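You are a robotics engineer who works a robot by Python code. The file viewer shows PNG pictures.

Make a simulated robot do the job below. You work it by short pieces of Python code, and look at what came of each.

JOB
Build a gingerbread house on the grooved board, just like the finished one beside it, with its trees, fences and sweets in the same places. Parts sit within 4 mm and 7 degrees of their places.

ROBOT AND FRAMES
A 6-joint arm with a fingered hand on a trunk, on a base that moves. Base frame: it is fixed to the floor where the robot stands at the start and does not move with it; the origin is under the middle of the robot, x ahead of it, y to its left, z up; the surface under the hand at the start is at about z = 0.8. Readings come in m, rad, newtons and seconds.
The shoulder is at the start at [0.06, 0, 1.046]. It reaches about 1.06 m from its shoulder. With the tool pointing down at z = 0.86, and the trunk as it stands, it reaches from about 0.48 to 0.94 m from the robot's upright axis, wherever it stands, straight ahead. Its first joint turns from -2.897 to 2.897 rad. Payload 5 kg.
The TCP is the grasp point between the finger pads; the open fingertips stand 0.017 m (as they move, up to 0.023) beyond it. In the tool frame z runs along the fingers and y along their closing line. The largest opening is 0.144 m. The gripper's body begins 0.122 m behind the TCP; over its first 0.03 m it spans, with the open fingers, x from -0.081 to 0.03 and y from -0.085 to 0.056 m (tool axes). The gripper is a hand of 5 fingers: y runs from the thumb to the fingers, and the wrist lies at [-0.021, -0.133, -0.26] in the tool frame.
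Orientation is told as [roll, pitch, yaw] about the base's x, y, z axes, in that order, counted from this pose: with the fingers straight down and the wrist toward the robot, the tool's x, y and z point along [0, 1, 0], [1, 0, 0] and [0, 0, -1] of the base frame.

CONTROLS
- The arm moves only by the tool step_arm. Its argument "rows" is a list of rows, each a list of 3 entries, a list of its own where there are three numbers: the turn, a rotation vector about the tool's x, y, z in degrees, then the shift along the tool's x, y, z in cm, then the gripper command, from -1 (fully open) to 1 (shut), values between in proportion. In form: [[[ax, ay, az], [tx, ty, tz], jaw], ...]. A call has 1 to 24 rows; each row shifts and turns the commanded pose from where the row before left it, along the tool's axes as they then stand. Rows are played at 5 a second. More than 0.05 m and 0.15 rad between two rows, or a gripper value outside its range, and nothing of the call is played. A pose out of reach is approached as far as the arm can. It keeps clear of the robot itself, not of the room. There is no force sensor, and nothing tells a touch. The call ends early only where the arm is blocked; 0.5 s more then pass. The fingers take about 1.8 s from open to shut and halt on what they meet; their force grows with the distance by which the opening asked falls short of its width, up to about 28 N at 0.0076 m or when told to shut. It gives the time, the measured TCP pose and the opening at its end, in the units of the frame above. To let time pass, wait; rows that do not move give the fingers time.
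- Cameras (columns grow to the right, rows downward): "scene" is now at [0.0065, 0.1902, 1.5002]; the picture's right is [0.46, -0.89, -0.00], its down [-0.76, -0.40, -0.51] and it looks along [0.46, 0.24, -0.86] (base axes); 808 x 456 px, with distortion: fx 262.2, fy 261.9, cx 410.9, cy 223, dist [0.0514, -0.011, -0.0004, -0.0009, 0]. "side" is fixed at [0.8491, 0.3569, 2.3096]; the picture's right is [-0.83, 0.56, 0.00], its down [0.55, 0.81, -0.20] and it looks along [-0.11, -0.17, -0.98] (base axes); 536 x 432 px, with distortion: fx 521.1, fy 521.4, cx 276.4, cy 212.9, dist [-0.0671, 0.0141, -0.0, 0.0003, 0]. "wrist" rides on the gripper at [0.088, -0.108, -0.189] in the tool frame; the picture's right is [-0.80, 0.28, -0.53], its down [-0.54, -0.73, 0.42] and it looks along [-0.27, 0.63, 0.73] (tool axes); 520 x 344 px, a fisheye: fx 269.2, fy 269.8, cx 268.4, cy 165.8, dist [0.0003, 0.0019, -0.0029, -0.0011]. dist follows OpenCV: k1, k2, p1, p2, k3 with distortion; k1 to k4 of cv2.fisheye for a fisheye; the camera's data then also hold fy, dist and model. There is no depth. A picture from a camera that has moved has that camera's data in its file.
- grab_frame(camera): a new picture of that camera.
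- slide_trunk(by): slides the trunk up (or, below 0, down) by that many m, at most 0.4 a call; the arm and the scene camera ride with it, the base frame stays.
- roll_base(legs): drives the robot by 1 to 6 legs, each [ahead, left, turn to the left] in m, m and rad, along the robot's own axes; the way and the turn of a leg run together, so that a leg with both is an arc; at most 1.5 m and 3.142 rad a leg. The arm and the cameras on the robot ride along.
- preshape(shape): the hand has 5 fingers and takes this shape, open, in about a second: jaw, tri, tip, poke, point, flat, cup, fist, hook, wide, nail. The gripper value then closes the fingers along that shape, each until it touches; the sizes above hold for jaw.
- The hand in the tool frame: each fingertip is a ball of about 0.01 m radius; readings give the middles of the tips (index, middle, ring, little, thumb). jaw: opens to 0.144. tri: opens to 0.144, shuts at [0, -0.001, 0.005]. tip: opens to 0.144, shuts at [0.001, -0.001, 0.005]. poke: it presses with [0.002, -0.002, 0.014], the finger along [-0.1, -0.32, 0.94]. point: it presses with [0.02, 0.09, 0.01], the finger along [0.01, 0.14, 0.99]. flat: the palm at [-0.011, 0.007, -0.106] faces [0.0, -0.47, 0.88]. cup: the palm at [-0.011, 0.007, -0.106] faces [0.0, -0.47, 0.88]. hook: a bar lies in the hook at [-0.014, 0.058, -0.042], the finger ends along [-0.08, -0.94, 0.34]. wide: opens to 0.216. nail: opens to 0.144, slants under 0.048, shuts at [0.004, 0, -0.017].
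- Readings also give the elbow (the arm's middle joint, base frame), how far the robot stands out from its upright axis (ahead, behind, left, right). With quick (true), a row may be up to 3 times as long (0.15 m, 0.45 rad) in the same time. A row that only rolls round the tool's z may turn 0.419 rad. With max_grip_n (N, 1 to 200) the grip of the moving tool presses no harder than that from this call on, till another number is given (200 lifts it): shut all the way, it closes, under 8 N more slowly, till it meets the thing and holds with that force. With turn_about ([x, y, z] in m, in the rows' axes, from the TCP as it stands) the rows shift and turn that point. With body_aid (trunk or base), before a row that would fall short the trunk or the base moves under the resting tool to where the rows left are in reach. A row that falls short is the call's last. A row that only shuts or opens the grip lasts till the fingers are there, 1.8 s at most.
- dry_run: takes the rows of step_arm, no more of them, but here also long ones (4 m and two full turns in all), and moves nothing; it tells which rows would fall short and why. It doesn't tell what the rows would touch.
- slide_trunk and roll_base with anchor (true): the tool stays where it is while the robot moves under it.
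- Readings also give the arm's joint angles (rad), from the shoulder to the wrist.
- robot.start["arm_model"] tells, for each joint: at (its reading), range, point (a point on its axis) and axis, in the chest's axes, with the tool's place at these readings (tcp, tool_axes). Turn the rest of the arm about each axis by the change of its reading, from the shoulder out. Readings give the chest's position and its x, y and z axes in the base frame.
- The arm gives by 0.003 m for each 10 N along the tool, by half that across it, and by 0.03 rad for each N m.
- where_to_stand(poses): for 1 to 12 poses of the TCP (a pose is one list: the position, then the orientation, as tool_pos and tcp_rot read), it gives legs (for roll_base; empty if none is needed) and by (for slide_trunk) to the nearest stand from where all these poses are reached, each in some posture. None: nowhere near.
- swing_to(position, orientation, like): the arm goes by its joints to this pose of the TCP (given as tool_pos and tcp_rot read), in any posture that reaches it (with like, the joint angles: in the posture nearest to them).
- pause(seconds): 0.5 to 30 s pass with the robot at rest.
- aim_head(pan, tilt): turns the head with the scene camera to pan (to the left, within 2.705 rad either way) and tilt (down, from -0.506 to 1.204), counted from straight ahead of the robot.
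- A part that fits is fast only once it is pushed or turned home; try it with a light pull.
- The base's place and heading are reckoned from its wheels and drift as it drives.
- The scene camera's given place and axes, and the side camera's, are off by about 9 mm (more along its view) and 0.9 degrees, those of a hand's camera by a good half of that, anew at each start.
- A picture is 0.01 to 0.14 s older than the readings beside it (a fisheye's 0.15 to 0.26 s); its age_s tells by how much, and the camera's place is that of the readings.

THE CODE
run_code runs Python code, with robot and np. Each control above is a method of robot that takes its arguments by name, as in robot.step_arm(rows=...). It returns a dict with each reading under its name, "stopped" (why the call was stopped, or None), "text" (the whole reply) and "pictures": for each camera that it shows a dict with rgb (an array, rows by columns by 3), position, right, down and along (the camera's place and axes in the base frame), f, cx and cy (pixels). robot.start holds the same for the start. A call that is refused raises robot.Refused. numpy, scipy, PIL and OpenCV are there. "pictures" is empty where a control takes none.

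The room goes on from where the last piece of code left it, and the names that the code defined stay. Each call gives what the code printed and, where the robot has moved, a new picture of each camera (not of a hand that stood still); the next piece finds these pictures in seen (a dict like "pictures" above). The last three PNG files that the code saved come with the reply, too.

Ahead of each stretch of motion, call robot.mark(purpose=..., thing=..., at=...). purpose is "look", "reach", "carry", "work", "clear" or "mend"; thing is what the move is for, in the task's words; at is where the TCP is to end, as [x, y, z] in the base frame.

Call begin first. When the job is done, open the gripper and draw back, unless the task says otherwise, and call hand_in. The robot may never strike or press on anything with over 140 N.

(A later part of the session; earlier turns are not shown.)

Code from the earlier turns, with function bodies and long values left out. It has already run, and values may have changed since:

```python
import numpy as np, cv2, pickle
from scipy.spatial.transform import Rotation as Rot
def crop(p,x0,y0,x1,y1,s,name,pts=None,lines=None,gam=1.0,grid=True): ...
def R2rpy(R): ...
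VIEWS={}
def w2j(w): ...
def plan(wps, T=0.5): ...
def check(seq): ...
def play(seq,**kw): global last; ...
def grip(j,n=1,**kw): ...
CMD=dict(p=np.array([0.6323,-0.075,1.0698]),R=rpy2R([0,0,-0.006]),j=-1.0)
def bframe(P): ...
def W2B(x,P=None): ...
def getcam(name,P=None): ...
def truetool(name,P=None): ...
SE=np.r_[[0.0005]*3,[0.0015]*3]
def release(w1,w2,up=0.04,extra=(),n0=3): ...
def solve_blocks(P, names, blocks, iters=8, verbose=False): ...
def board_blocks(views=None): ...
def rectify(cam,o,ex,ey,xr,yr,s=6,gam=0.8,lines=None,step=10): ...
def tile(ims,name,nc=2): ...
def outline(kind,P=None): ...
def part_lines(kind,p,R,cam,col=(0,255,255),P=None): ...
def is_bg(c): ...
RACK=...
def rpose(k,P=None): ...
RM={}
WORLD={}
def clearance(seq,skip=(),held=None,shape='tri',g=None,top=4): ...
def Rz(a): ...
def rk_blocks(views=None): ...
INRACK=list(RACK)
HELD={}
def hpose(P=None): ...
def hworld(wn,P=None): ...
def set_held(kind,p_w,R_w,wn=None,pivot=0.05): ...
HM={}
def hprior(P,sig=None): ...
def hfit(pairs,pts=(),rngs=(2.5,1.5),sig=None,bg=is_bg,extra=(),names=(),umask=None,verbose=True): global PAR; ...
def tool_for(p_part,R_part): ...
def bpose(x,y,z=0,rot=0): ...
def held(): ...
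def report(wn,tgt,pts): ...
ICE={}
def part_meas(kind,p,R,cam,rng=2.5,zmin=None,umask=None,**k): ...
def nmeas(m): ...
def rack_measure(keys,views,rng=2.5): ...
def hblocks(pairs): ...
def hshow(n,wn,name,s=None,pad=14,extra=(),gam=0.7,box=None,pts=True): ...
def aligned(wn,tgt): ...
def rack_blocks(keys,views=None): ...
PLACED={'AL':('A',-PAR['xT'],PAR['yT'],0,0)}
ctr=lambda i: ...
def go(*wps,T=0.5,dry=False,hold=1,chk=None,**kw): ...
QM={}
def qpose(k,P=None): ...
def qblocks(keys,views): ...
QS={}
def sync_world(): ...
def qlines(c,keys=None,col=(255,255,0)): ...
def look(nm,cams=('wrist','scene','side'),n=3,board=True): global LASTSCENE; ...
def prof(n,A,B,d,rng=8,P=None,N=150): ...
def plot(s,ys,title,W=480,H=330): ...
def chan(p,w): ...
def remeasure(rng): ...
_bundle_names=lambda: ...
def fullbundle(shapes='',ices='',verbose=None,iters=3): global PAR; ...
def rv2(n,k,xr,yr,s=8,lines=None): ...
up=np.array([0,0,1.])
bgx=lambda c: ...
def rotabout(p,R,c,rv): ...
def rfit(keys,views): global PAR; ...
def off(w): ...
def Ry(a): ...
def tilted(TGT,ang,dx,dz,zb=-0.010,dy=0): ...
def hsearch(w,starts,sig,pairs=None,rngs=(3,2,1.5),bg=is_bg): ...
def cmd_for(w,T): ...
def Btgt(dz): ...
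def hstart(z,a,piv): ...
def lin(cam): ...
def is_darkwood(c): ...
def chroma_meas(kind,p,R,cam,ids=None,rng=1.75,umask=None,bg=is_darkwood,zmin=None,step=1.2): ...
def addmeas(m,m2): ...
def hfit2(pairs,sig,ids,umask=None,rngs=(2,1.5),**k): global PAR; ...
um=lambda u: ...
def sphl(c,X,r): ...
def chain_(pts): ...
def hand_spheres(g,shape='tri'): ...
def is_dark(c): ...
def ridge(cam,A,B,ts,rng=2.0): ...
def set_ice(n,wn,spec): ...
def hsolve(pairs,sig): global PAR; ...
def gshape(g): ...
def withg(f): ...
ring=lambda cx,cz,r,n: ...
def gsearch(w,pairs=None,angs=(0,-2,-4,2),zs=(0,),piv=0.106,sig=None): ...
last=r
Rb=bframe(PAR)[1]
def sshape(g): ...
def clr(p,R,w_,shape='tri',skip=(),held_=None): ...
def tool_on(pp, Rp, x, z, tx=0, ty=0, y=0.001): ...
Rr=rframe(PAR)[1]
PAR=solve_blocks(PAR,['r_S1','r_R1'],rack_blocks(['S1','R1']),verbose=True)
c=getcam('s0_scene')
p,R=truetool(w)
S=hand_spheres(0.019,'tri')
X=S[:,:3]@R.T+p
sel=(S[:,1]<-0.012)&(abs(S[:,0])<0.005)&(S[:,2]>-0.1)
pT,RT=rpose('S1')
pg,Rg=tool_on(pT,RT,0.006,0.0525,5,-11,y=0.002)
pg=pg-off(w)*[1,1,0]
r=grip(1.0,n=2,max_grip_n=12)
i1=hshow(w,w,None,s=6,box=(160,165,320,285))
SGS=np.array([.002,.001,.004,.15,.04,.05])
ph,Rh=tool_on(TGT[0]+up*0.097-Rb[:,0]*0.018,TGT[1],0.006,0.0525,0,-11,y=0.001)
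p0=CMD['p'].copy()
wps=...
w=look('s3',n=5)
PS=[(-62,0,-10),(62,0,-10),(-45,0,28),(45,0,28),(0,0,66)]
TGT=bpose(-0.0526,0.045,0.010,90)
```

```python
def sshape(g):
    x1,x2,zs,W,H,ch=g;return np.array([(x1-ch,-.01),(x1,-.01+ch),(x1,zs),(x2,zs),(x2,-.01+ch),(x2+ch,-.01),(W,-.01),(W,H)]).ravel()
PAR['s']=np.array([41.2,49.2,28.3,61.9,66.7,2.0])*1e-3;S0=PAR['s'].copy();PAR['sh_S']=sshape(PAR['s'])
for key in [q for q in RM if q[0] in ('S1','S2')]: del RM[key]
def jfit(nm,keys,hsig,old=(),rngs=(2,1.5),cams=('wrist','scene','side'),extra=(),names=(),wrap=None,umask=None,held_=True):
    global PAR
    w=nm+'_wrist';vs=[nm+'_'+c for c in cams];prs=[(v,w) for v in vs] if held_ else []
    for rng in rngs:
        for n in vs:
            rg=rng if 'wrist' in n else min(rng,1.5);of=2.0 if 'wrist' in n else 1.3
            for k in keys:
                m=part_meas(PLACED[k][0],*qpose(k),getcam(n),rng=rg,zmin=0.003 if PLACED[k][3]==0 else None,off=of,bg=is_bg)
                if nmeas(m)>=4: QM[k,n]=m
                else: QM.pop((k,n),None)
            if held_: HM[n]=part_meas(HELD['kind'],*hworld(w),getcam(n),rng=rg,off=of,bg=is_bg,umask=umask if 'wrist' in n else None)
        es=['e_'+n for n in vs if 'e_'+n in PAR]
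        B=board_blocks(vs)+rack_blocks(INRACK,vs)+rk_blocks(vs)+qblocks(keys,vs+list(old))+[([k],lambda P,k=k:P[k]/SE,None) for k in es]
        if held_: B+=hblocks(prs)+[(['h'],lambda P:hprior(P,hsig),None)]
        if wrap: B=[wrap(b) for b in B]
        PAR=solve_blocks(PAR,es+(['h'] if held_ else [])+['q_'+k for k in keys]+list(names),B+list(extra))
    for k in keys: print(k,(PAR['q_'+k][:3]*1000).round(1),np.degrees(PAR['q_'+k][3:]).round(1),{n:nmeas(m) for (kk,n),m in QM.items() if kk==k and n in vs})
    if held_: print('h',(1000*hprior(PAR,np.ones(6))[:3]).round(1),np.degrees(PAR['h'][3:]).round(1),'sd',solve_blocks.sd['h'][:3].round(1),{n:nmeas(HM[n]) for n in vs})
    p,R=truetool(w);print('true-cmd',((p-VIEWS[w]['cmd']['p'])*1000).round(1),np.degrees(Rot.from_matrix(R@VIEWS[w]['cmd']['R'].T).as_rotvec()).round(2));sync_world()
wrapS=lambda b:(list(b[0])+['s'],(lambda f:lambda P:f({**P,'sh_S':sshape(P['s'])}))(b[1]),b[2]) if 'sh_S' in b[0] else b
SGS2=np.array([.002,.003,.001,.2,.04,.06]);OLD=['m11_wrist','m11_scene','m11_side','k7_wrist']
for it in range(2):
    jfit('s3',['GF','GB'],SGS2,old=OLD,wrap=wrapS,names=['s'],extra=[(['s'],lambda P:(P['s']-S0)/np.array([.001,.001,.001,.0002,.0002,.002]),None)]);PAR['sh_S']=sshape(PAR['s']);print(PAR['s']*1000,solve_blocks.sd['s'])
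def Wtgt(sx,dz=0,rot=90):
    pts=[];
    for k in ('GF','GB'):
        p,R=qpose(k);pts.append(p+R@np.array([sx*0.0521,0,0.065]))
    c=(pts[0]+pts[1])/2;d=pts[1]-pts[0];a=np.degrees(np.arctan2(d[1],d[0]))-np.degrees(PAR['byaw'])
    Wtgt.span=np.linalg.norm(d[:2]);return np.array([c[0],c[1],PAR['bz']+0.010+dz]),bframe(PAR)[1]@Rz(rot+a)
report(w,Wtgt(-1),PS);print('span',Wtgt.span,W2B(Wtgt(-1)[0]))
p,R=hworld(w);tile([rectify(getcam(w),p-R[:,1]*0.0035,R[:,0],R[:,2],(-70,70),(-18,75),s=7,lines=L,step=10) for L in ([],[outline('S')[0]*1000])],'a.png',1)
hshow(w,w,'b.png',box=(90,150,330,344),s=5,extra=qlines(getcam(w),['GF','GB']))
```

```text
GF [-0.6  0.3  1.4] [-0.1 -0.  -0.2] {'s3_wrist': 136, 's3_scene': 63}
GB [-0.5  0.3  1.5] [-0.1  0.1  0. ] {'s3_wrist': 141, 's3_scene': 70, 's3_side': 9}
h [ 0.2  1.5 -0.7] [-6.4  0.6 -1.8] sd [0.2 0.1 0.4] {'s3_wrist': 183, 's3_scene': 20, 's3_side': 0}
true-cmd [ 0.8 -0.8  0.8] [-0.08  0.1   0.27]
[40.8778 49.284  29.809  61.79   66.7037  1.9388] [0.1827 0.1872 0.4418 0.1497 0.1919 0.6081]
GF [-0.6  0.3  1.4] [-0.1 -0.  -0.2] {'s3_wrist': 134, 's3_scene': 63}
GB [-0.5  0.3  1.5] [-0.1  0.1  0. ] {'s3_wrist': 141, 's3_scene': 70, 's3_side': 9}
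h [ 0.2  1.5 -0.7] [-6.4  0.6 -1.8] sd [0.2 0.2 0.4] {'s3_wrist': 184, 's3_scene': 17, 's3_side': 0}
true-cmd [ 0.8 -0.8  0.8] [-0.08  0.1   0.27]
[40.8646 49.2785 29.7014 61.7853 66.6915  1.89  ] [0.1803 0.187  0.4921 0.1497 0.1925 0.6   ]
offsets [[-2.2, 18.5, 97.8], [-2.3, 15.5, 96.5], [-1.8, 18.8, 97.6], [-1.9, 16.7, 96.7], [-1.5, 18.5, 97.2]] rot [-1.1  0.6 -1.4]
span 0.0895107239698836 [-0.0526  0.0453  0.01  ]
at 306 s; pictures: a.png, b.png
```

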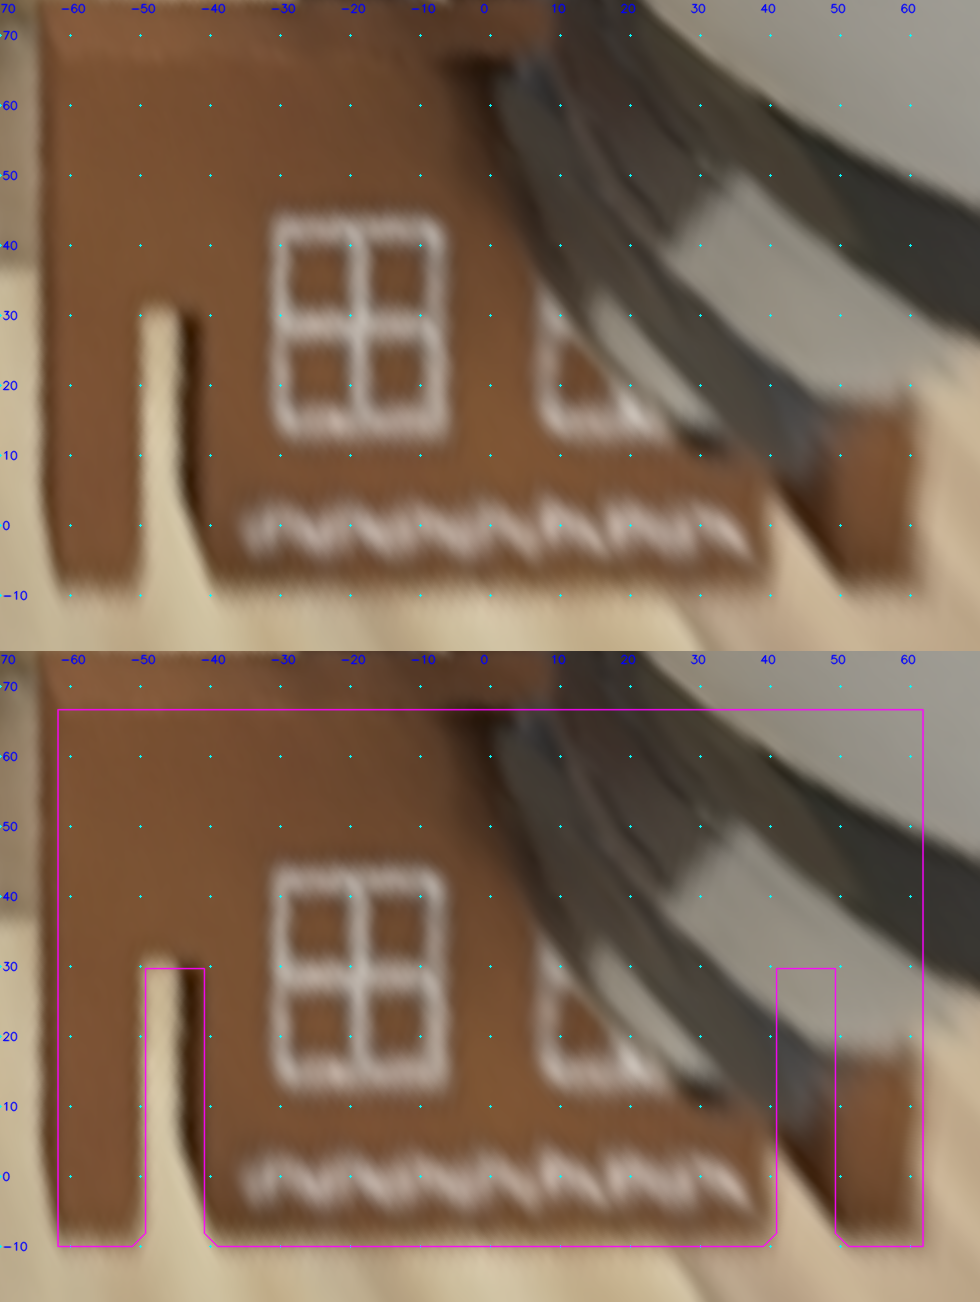

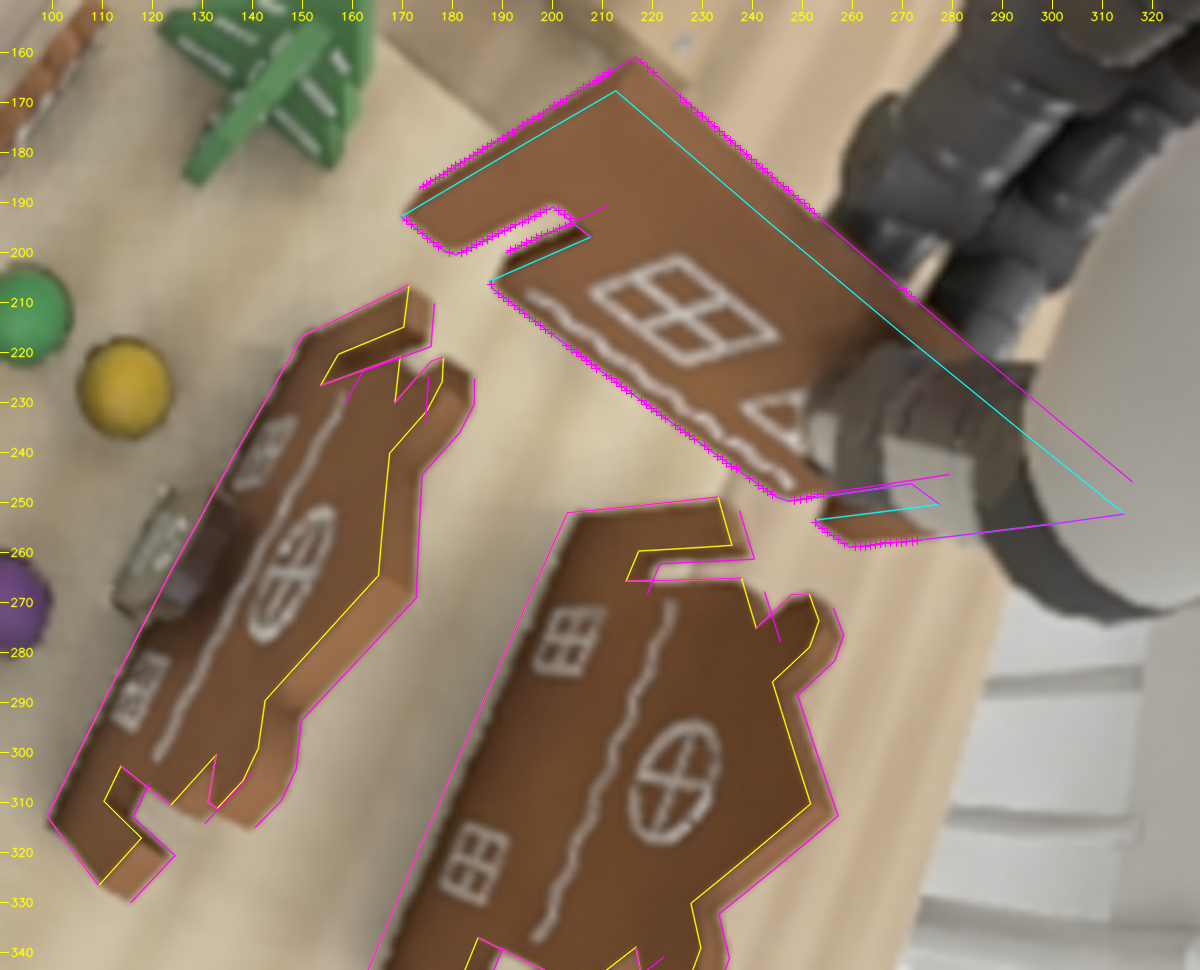

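```python
T=Wtgt(-1);a0=aligned(w,tilted(T,0,0,0.096,dy=0.001));a1=aligned(w,tilted(T,0,0,0.090,dy=0.0));print((a1[0]-CMD['p'])*1000,np.degrees(R2rpy(a1[1])))
go(dict(p=a0[0],R=a0[1],t=0.6),dict(p=a1[0],R=a1[1],t=0.25),hold=2,T=0.2,chk=dict(shape='tri',held=held(),min=0.001))
w=look('s4',n=5,board=False);OLD+=['s3_wrist']
jfit('s4',['GF','GB'],SGS2,old=OLD);report(w,Wtgt(-1),PS)
hshow(w,w,'b.png',box=(130,150,330,310),s=5,extra=qlines(getcam(w),['GF','GB']))
```

```text
[  3.9863 -17.7892  -7.0937] [-11.6203  -1.1006  99.3196]
clear: [('GB', np.float64(2.8), 5.5, 'part'), ('GF', np.float64(2.9), 5.5, 'part'), ('BL', np.float64(46.3), 0.0, 'part'), ('AL', np.float64(47.6), 0.0, 'part')]
t 307.5 pos [0.8049 0.1537 0.9772] rpy [-11.46  -1.09  99.52] w 0.001 | meas-cmd mm [-0.6 -0.2  0.2] deg [-0.04  0.16  0.21] stop None chest z 1.0193
true-cmd [ 0.2 -0.8  0.4] [0.09 0.14 0.28]
GF [-0.6  0.4  1.4] [-0.  -0.  -0.3] {'s4_wrist': 137, 's4_scene': 64}
GB [-0.4  0.3  1.4] [-0.1  0.  -0. ] {'s4_wrist': 178, 's4_scene': 67, 's4_side': 7}
h [ 0.1  1.5 -0.8] [-5.6  0.3 -2.8] sd [0.2 0.1 0.4] {'s4_wrist': 159, 's4_scene': 18, 's4_side': 0}
true-cmd [ 0.2 -0.6  0.4] [0.09 0.12 0.29]
offsets [[-0.5, 2.4, 89.3], [-0.5, 0.3, 89.7], [-0.6, 1.5, 89.3], [-0.7, -0.0, 89.6], [-0.8, 0.1, 89.5]] rot [ 0.9 -0.2 -1. ]
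at 308 s; pictures: scene, wrist, side, b.png
```

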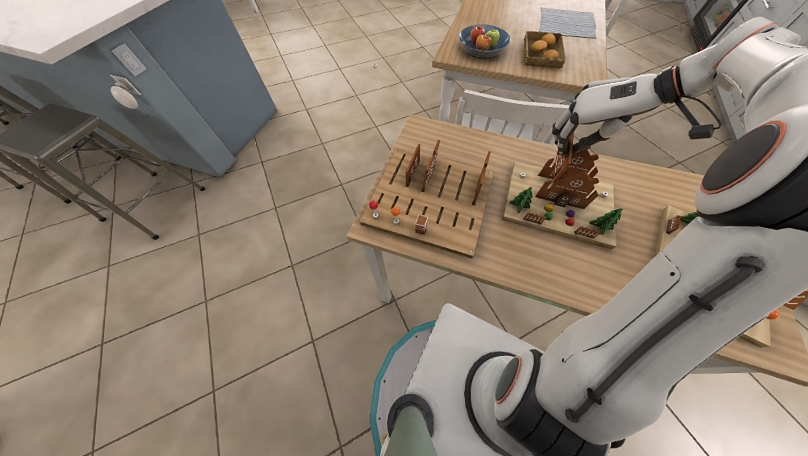

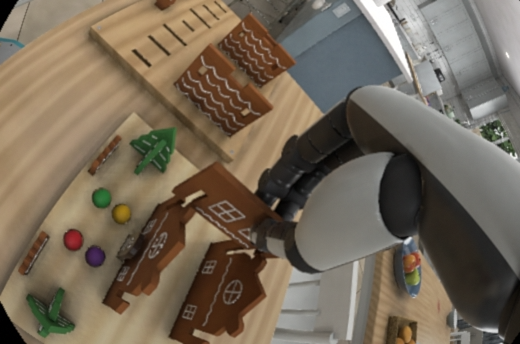

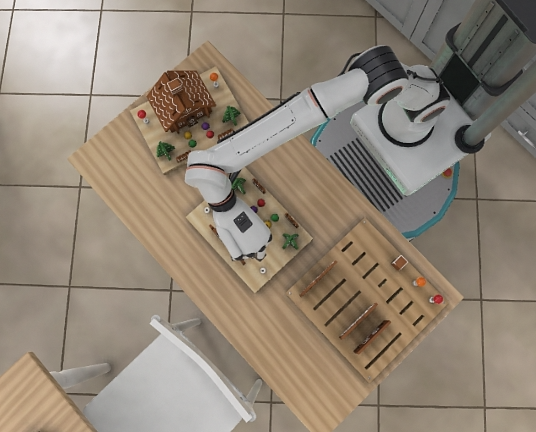

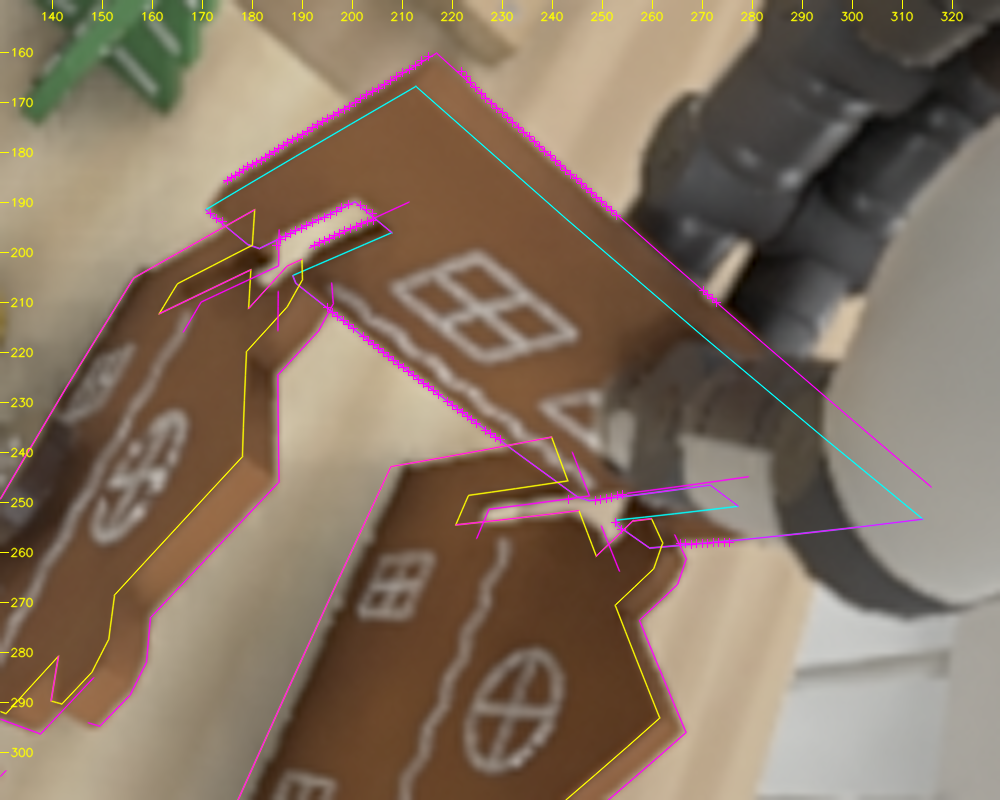

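```python
import inspect
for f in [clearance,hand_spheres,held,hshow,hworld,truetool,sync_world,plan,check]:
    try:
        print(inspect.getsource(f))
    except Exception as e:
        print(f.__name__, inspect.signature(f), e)
print(w); report(w,Wtgt(-1),PS); print(Wtgt.span)
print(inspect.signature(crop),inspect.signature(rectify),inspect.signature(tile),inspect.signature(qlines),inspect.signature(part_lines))
```

```text
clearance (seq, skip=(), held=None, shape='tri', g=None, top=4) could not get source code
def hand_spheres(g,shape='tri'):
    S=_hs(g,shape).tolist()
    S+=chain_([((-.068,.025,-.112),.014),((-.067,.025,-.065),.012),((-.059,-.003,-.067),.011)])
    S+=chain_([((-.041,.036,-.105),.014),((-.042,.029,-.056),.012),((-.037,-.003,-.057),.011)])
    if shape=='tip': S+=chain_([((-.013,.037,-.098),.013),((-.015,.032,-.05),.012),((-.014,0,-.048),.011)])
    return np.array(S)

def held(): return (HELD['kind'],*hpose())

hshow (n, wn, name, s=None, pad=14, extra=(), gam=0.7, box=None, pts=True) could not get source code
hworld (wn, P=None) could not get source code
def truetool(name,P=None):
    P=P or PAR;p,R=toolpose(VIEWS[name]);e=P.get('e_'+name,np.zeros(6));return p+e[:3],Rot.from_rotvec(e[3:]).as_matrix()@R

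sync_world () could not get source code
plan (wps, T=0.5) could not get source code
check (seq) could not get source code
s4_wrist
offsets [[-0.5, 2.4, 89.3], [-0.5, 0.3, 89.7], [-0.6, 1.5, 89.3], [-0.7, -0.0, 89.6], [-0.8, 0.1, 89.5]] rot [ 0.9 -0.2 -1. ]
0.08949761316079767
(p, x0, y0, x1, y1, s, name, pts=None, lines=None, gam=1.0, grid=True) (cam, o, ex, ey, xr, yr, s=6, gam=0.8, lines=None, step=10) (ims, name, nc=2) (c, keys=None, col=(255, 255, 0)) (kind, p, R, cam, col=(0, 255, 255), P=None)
at 308 s; pictures: none, as the robot has not moved
```

```python
T0=Wtgt(-1)
p1,R1=aligned(w,tilted(T0,0,0,0.089,dy=-0.0003))
p2,R2=aligned(w,tilted(T0,0,0,0.050,dy=-0.0003))
robot.mark(purpose='carry',thing='side wall',at=aligned(w,T0)[0].tolist())
r=go(dict(p=p1,R=R1,v=0.03),dict(p=p2,R=R2,v=0.04),hold=2)
print((np.array(r['tool_pos'])-CMD['p'])*1000,r['stopped'])
look('s5',board=False);jfit('s5',['GF','GB'],SGS2,old=OLD);w='s5_wrist';report(w,Wtgt(-1),PS)
hshow(w,w,'a.png',extra=qlines(getcam(w),['GF','GB']))
```

```text
t 309.6 pos [0.8051 0.1548 0.9377] rpy [-11.57  -0.23 100.32] w 0.0017 | meas-cmd mm [-1.2  1.2  0.2] deg [ 0.09 -0.17  0.06] stop None chest z 1.0192
[-1.1705  1.1877  0.1725] None
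true-cmd [-0.6  0.2  0.5] [ 0.21 -0.1   0.12]
GF [-0.6  0.3  1.3] [-0.  -0.1 -0.2] {'s5_wrist': 128, 's5_scene': 51}
GB [-0.4  0.3  1.5] [-0.1  0.1  0.1] {'s5_wrist': 119, 's5_scene': 49, 's5_side': 5}
h [ 0.2  1.4 -0.4] [-6.1  0.3 -2.6] sd [0.2 0.2 0.6] {'s5_wrist': 98, 's5_scene': 4, 's5_side': 0}
true-cmd [-0.4  0.5 -0.1] [ 0.29 -0.04  0.15]
offsets [[0.0, 0.4, 49.6], [0.0, 0.5, 50.1], [-0.1, 0.5, 49.6], [-0.1, 0.6, 50.0], [-0.3, 0.8, 49.8]] rot [-0.3 -0.2  0.1]
at 310 s; pictures: scene, wrist, side, a.png
```

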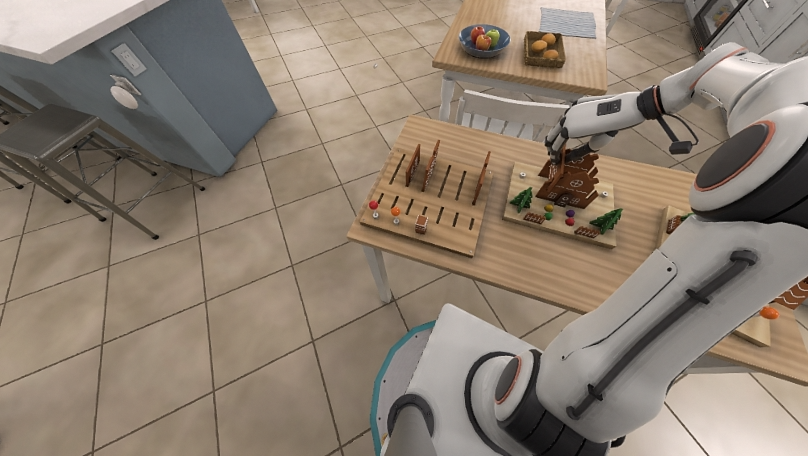

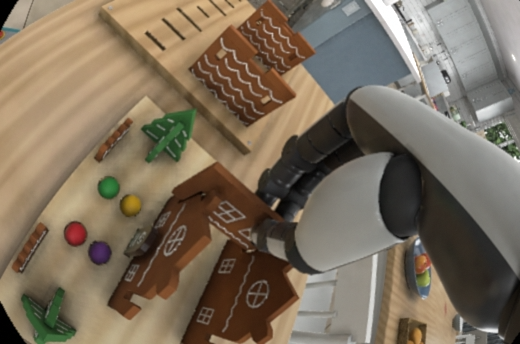

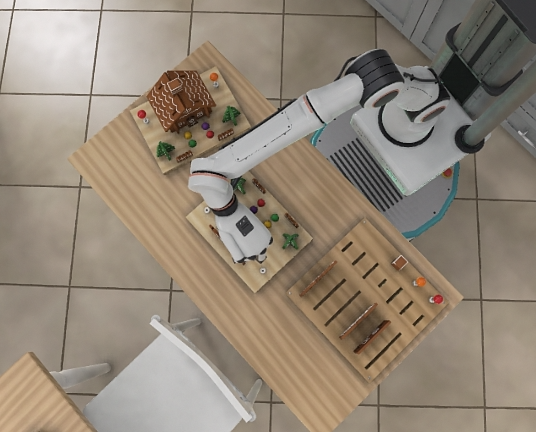

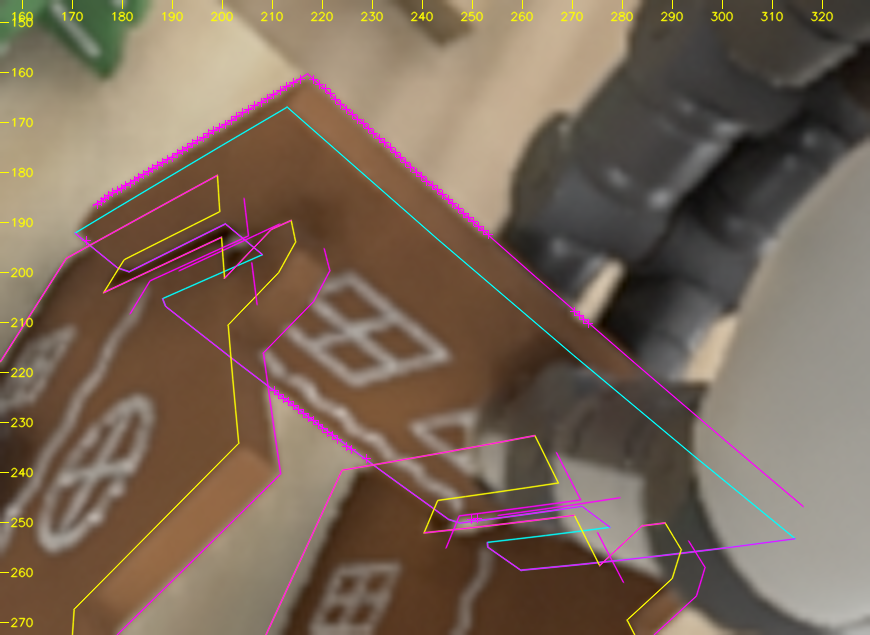

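```python
T0=Wtgt(-1)
p2,R2=aligned(w,tilted(T0,0,0,0.032,dy=0.0))
r=go(dict(p=p2,R=R2,v=0.02),hold=1)
dz=(np.array(r['tool_pos'])-CMD['p'])*1000;print(dz)
if dz[2]<1.2:
    p3,R3=aligned(w,tilted(T0,0,0,0.008,dy=0.0))
    r=go(dict(p=p3,R=R3,v=0.03),hold=1,chk=dict(shape='tri',skip=(),min=0.002))
    print((np.array(r['tool_pos'])-CMD['p'])*1000)
look('s6',board=False);jfit('s6',['GF','GB'],SGS2,old=OLD);w='s6_wrist';report(w,Wtgt(-1),PS)
hshow(w,w,'a.png',extra=qlines(getcam(w),['GF','GB']))
```

```text
t 311.3 pos [0.807  0.1534 0.9199] rpy [-11.57  -0.23 100.32] w 0.0017 | meas-cmd mm [0.4 0.5 0.2] deg [-0.13 -0.45  0.11] stop None chest z 1.0193
[0.3605 0.4762 0.2351]
clear: [('GB', np.float64(11.5), 6.5, [-13.0, 12.0, 5.0]), ('GF', np.float64(18.8), 7.0, [0.0, -52.0, -75.0]), ('D', np.float64(58.2), 6.5, [0.0, -22.0, -6.0]), ('sL', np.float64(67.8), 7.0, [-13.0, 12.0, 5.0])]
t 313.2 pos [0.8059 0.1545 0.8978] rpy [-11.46  -0.23 100.32] w 0.0017 | meas-cmd mm [-0.7  1.6  2.1] deg [-0.15 -0.34  0.11] stop None chest z 1.0192
[-0.7395  1.5762  2.1351]
true-cmd [-0.4  0.3  0.9] [-0.18 -0.25  0.18]
GF [-0.7  0.3  1.2] [-0.1  0.  -0.3] {'s6_wrist': 90, 's6_scene': 45}
GB [-0.4  0.3  2. ] [0.1 0.  0.1] {'s6_wrist': 60, 's6_scene': 34, 's6_side': 4}
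h [ 0.4  1.8 -0.7] [-6.3  0.4 -2.6] sd [0.2 0.4 0.7] {'s6_wrist': 67, 's6_scene': 6, 's6_side': 0}
true-cmd [-0.4  0.6 -0.3] [ 0.04 -0.16  0.18]
offsets [[0.2, -0.1, 7.5], [0.2, 0.0, 7.5], [0.2, 0.2, 7.5], [0.2, 0.3, 7.5], [0.2, 0.6, 7.5]] rot [-0.4 -0.   0.1]
at 313 s; pictures: scene, wrist, side, a.png
```

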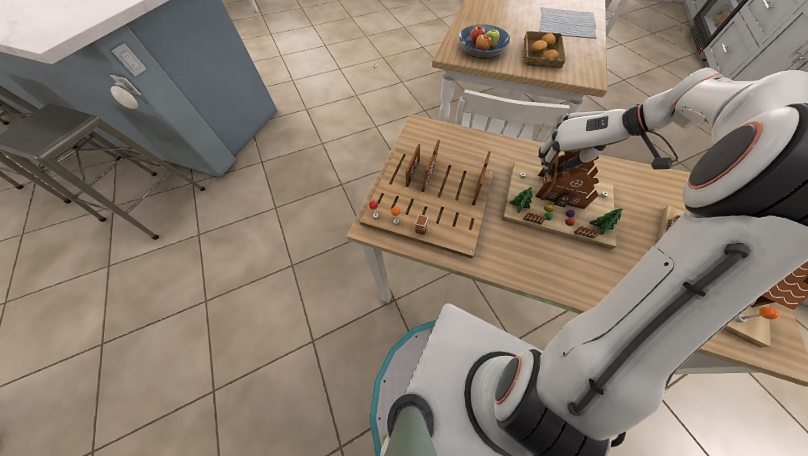

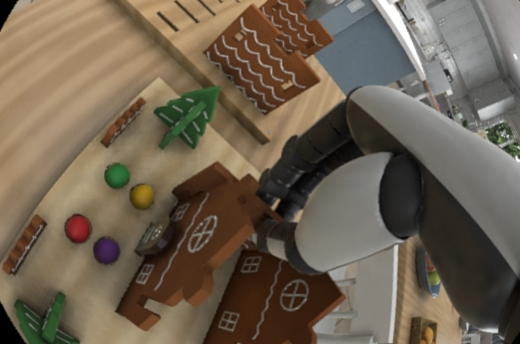

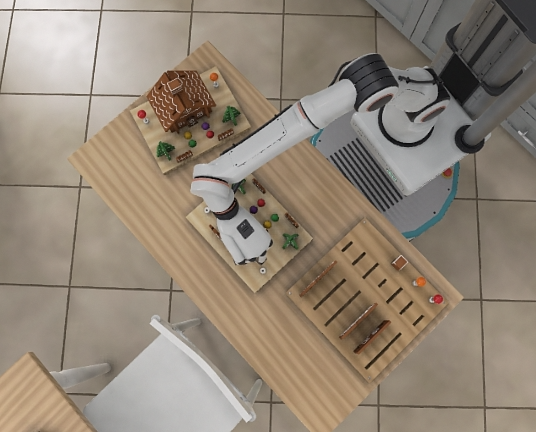

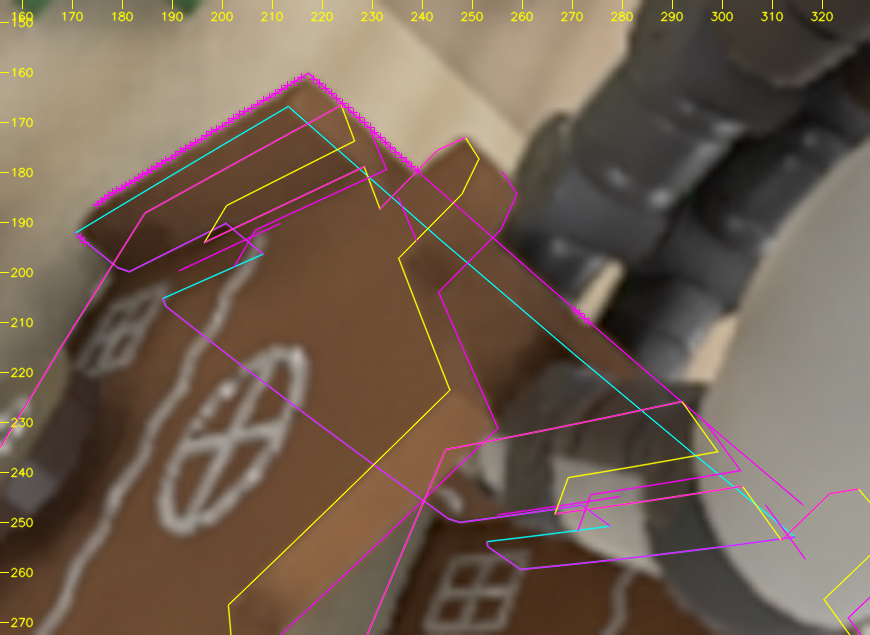

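```python
p3,R3=aligned(w,tilted(Wtgt(-1),0,0,0.002,dy=0.0))
r=go(dict(p=p3,R=CMD['R'],v=0.02),hold=1,chk=dict(shape='tri',skip=(),min=0.002))
print((np.array(r['tool_pos'])-CMD['p'])*1000)
robot.mark(purpose='clear',thing='side wall',at=(CMD['p']+[0,0,0.085]).tolist())
seq=release(0.006,0.016,up=0.085,n0=3)
print(clearance(seq,shape='tri'))
r=play(seq)
PLACED['SL']=('S',-0.0526,0.045,0.010,90);QS['SL']=np.array([0.002,0.002,0.005,0.03,0.05,0.03]);
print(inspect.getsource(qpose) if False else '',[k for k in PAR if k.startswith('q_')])
look('s7',board=False)
```

```text
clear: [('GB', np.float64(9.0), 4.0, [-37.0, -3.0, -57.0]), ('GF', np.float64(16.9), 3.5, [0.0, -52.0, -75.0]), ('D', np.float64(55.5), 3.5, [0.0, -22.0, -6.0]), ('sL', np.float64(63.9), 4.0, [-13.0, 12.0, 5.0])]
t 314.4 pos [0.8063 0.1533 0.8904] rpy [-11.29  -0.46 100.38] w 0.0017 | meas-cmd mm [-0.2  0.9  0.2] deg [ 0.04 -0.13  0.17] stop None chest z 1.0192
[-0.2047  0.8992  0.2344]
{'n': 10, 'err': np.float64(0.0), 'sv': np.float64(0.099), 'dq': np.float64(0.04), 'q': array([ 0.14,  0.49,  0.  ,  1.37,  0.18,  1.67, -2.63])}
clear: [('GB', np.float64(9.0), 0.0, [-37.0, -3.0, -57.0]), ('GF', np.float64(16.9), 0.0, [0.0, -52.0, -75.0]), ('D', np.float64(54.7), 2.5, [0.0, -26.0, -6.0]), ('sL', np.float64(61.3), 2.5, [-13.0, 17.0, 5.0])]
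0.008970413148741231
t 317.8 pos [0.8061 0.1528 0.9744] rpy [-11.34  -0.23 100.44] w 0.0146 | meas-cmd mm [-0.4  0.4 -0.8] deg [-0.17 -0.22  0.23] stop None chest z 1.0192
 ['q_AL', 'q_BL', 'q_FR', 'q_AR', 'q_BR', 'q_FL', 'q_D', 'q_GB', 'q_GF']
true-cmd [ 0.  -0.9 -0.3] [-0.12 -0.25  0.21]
at 318 s; pictures: scene, wrist, side
```

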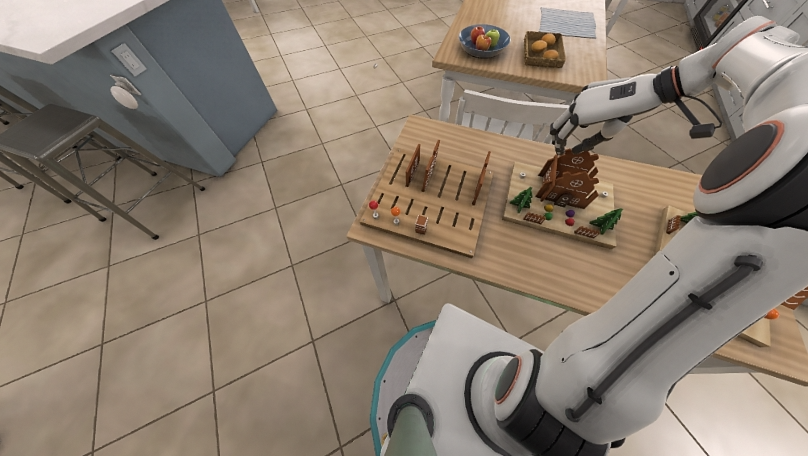

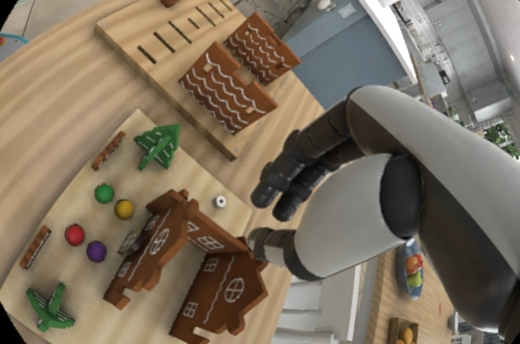

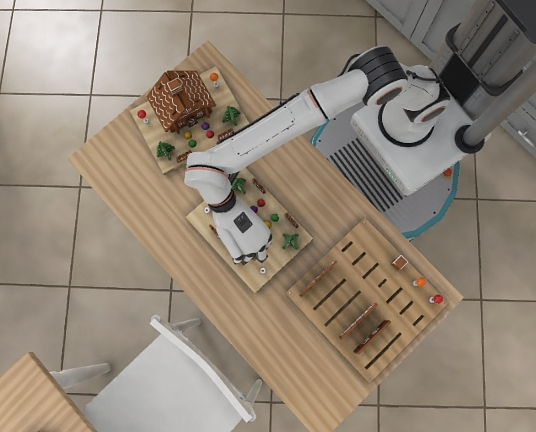

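```python
PAR['q_SL']=np.zeros(6)
jfit('s7',['GF','GB','SL'],SGS2,old=OLD,held_=False,rngs=(3,2,1.5))
c=getcam('s7_wrist')
crop(c,110,170,290,344,5,'a.png',lines=qlines(c,['SL']),gam=0.7)
crop(c,110,170,290,344,5,'b.png',gam=0.7)
```

```text
GF [-0.6  0.3  1.3] [-0.1 -0.  -0.2] {'s7_wrist': 87, 's7_scene': 49}
GB [-0.4  0.3  1.4] [-0.1  0.1  0. ] {'s7_wrist': 130, 's7_scene': 45, 's7_side': 5}
SL [ 0.8  0.3 -0.1] [-0.2  0.1  0.1] {'s7_wrist': 76, 's7_scene': 17}
true-cmd [-0.3 -0.5 -1.1] [-0.03 -0.29  0.17]
at 318 s; pictures: a.png, b.png
```

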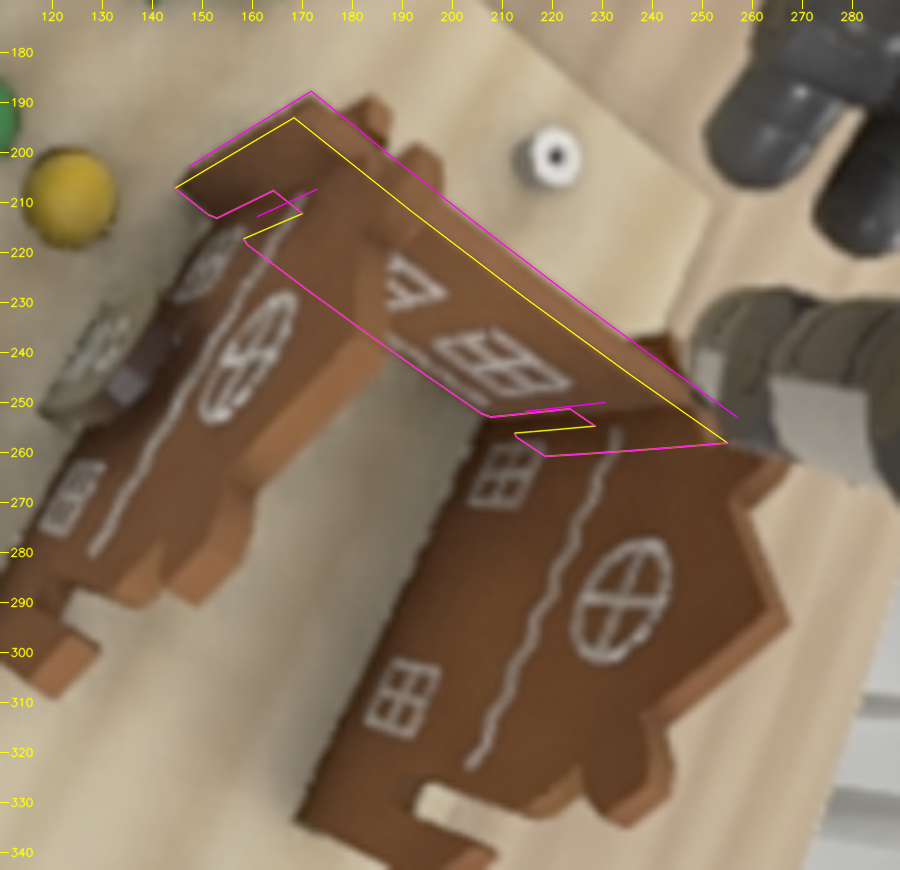

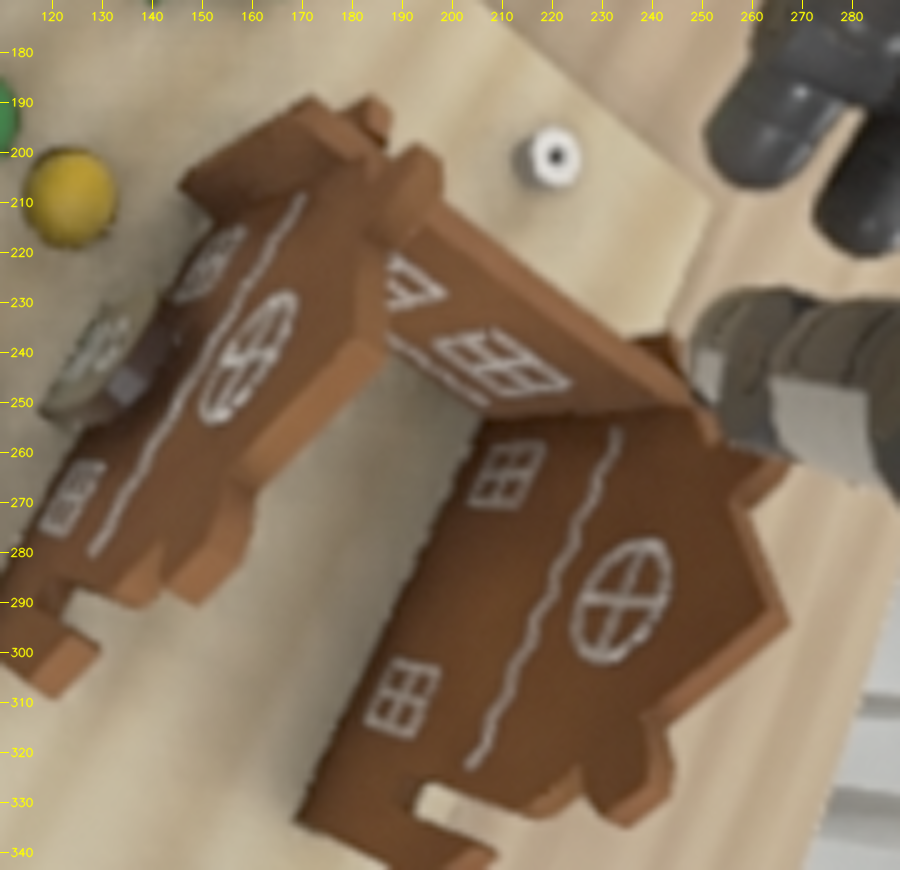

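```python
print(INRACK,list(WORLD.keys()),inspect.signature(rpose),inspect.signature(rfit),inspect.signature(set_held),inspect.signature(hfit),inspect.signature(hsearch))
pp,Rp=rpose('S2');print(pp,Rp.round(3))
for tx in (0,3,5,8):
  for x in (0.0,0.005):
    p,R=tool_on(pp,Rp,x,0.0525,tx=tx,ty=-11,y=0.002)
    print(tx,x,p.round(4),np.round(R,2).tolist());print(clr(p,R,0.016,'tri',('S2',)))
print(CMD)
```

```text
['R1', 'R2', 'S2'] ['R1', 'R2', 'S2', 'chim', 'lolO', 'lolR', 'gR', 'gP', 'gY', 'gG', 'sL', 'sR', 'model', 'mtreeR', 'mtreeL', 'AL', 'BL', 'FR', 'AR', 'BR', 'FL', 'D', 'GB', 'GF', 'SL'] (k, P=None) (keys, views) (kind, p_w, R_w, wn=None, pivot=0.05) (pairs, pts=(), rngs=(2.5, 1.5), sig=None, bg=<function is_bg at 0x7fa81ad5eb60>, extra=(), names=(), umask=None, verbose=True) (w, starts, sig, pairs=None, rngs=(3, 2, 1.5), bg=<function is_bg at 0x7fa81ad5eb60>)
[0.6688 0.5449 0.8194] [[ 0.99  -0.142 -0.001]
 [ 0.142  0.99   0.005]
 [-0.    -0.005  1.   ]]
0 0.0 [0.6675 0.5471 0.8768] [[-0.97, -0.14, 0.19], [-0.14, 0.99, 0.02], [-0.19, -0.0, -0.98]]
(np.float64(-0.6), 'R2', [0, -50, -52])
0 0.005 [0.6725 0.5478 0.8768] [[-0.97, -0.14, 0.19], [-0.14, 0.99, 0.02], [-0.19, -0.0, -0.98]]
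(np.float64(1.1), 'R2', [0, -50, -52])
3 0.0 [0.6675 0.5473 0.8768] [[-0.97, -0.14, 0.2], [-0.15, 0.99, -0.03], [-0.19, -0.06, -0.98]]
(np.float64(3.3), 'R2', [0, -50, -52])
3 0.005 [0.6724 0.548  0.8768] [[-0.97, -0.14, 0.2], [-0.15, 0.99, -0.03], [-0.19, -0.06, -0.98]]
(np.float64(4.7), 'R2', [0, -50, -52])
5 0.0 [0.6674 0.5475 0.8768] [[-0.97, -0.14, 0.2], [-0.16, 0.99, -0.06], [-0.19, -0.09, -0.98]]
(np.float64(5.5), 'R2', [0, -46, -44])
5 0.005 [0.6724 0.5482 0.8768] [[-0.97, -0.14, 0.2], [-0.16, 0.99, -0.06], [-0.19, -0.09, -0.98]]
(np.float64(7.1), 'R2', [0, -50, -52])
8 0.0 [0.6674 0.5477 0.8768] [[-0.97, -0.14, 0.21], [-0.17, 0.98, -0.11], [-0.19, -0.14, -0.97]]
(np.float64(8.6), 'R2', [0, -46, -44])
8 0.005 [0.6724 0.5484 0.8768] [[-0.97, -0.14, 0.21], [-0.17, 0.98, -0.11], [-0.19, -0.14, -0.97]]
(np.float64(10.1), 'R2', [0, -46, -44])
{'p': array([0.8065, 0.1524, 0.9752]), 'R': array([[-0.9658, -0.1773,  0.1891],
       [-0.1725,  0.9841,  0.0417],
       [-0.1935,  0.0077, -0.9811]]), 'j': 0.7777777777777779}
at 318 s; pictures: none, as the robot has not moved
```

```python
T1=Wtgt(1);print(T1[0],Wtgt.span)
for ty in (-6,-11,-16):
 for tx in (2,5):
  for x in (-0.008,0.0,0.006):
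    p,R=tool_on(pp,Rp,x,0.0525,tx=tx,ty=ty,y=0.002)
    a=clr(p,R,0.016,'tri',('S2',))
    o=[]
    for dz in (0,0.01,0.02):
        p2,R2=tool_on(T1[0]+[0,0,dz],T1[1],x,0.0525,tx=tx,ty=ty,y=0.002)
        o.append(clr(p2,R2,0.014,'tri',()))
    print(ty,tx,x,a,o)
```

```text
[0.8138 0.049  0.8297] 0.08999990861534922
-6 2 -0.008 (np.float64(2.1), 'R2', [0, -46, -44]) [(np.float64(-1.0), 'GF', [15, 40, -70]), (np.float64(1.3), 'GF', [14, 42, -58]), (np.float64(4.0), 'GF', [14, 42, -58])]
-6 2 0.0 (np.float64(3.9), 'R2', [0, -50, -52]) [(np.float64(-2.7), 'GB', [-42, 29, -56]), (np.float64(3.3), 'GB', [-42, 29, -56]), (np.float64(10.0), 'GB', [-42, 29, -56])]
-6 2 0.006 (np.float64(6.8), 'R2', [0, -42, -35]) [(np.float64(-5.0), 'GB', [-42, 29, -56]), (np.float64(2.1), 'GB', [-42, 29, -56]), (np.float64(9.1), 'GB', [-42, 29, -56])]
-6 5 -0.008 (np.float64(5.2), 'R2', [0, -46, -44]) [(np.float64(-1.9), 'GF', [15, 40, -70]), (np.float64(0.5), 'GF', [15, 40, -70]), (np.float64(2.2), 'GF', [14, 42, -58])]
-6 5 0.0 (np.float64(7.0), 'R2', [0, -46, -44]) [(np.float64(-5.0), 'GB', [-42, 29, -56]), (np.float64(0.1), 'GB', [-42, 29, -56]), (np.float64(6.6), 'GB', [-42, 29, -56])]
-6 5 0.006 (np.float64(9.4), 'R2', [0, -46, -44]) [(np.float64(-8.5), 'GB', [-42, 29, -56]), (np.float64(-1.5), 'GB', [-42, 29, -56]), (np.float64(5.6), 'GB', [-42, 29, -56])]
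-11 2 -0.008 (np.float64(1.8), 'R2', [0, -50, -52]) [(np.float64(-7.3), 'GF', [15, 40, -70]), (np.float64(-4.0), 'GF', [14, 42, -58]), (np.float64(-1.0), 'GF', [14, 42, -58])]
-11 2 0.0 (np.float64(2.0), 'R2', [0, -50, -52]) [(np.float64(0.2), 'GF', [15, 40, -70]), (np.float64(3.4), 'GF', [15, 40, -70]), (np.float64(5.7), 'GF', [14, 42, -58])]
-11 2 0.006 (np.float64(3.9), 'R2', [0, -50, -52]) [(np.float64(-1.3), 'GB', [-42, 29, -56]), (np.float64(5.1), 'GB', [-42, 29, -56]), (np.float64(11.3), 'GF', [14, 42, -58])]
-11 5 -0.008 (np.float64(5.0), 'R2', [0, -46, -44]) [(np.float64(-8.1), 'GF', [15, 40, -70]), (np.float64(-5.2), 'GF', [15, 40, -70]), (np.float64(-3.1), 'GF', [14, 42, -58])]
-11 5 0.0 (np.float64(5.5), 'R2', [0, -46, -44]) [(np.float64(-1.3), 'GF', [16, 39, -82]), (np.float64(1.2), 'GF', [15, 40, -70]), (np.float64(4.4), 'GF', [14, 42, -58])]
-11 5 0.006 (np.float64(7.5), 'R2', [0, -50, -52]) [(np.float64(-4.1), 'GB', [-42, 29, -56]), (np.float64(1.7), 'GB', [-42, 29, -56]), (np.float64(8.3), 'GB', [-42, 29, -56])]
-16 2 -0.008 (np.float64(1.0), 'R2', [0, -50, -52]) [(np.float64(-11.5), 'GF', [15, 40, -70]), (np.float64(-9.1), 'GF', [14, 42, -58]), (np.float64(-5.4), 'GF', [14, 42, -58])]
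-16 2 0.0 (np.float64(1.0), 'R2', [0, -50, -52]) [(np.float64(-6.1), 'GF', [15, 40, -70]), (np.float64(-2.3), 'GF', [15, 40, -70]), (np.float64(0.5), 'GF', [14, 42, -58])]
-16 2 0.006 (np.float64(1.4), 'R2', [0, -50, -52]) [(np.float64(-0.3), 'GF', [16, 39, -82]), (np.float64(2.2), 'GF', [15, 40, -70]), (np.float64(6.0), 'GF', [14, 42, -58])]
-16 5 -0.008 (np.float64(4.7), 'R2', [0, -46, -44]) [(np.float64(-12.5), 'GF', [15, 40, -70]), (np.float64(-9.1), 'GF', [14, 42, -58]), (np.float64(-8.2), 'GF', [14, 42, -58])]
-16 5 0.0 (np.float64(4.7), 'R2', [0, -46, -44]) [(np.float64(-7.0), 'GF', [16, 39, -82]), (np.float64(-5.0), 'GF', [15, 40, -70]), (np.float64(-0.8), 'GF', [14, 42, -58])]
-16 5 0.006 (np.float64(5.2), 'R2', [0, -50, -52]) [(np.float64(-3.5), 'GF', [16, 39, -82]), (np.float64(0.4), 'GF', [15, 40, -70]), (np.float64(4.8), 'GF', [15, 40, -70])]
at 318 s; pictures: none, as the robot has not moved
```

```python
GS2=dict(x=0.004,z=0.054,tx=2,ty=-10,y=0.002)
p,R=tool_on(pp,Rp,**GS2);print(p,clr(p,R,0.016,'tri',('S2',)))
robot.mark(purpose='reach',thing='side wall',at=p.tolist())
r=go(dict(p=np.array([p[0]+0.01,p[1]-0.03,0.965]),R=R,j=w2j(0.017),v=0.22),dict(p=p+[0,0,0.032],R=R,j=w2j(0.017),v=0.12),hold=1,chk=dict(shape='tri',skip=(),min=0.003))
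look('t1');rfit(['S2','R2'],['t1_wrist','t1_scene','t1_side']);print(off('t1_wrist')*1000)
c=getcam('t1_wrist');crop(c,130,110,330,310,4,'a.png',lines=part_lines('S',*rpose('S2'),c)+part_lines('R',*rpose('R2'),c),gam=0.7)
```

```text
[0.6715 0.5478 0.8784] (np.float64(4.5), 'R2', [0, -50, -52])
clear: [('S2', np.float64(13.0), 13.5, [0.0, -19.0, 5.0]), ('R2', np.float64(17.4), 11.0, [0.0, -19.0, 5.0]), ('GB', np.float64(34.2), 0.0, [0.0, -19.0, 5.0]), ('R1', np.float64(34.2), 5.0, [12.0, 17.0, 5.0])]
t 321.6 pos [0.6698 0.5491 0.9123] rpy [-9.91  2.35 98.43] w 0.0155 | meas-cmd mm [-1.7  1.3  1.9] deg [-0.09  0.08  0.28] stop None chest z 1.0185
board [761.8  94. ] 7.87 sd [array([0.17]), array([0.18]), array([1.52])] {'t1_wrist': (0, np.float64(nan)), 't1_scene': (70, np.float64(0.1)), 't1_side': (204, np.float64(0.06))}
true-cmd [-0.3  1.4  1. ] [-0.1  -0.02  0.46]
S2 [-0.9  0.9  0. ] [-0.1 -0.  -0. ] sd [0.3 0.5 0.4] {'t1_wrist': 87, 't1_scene': 40}
R2 [-0.1  0.6 -0. ] [ 4.1 -0.  -0.2] sd [0.8 0.3 0.4] {'t1_wrist': 100, 't1_scene': 38}
[-0.3201  1.4003  0.9629]
Traceback (most recent call last):
  File "code171", line 6, in <module>
    c=getcam('t1_wrist');crop(c,130,110,330,310,4,'a.png',lines=part_lines('S',*rpose('S2'),c)+part_lines('R',*rpose('R2'),c),gam=0.7)
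                                                                                               ~~~~~~~~~~^^^^^^^^^^^^^^^^^^^^
KeyError: 'sh_R'
at 322 s; pictures: scene, wrist, side
```

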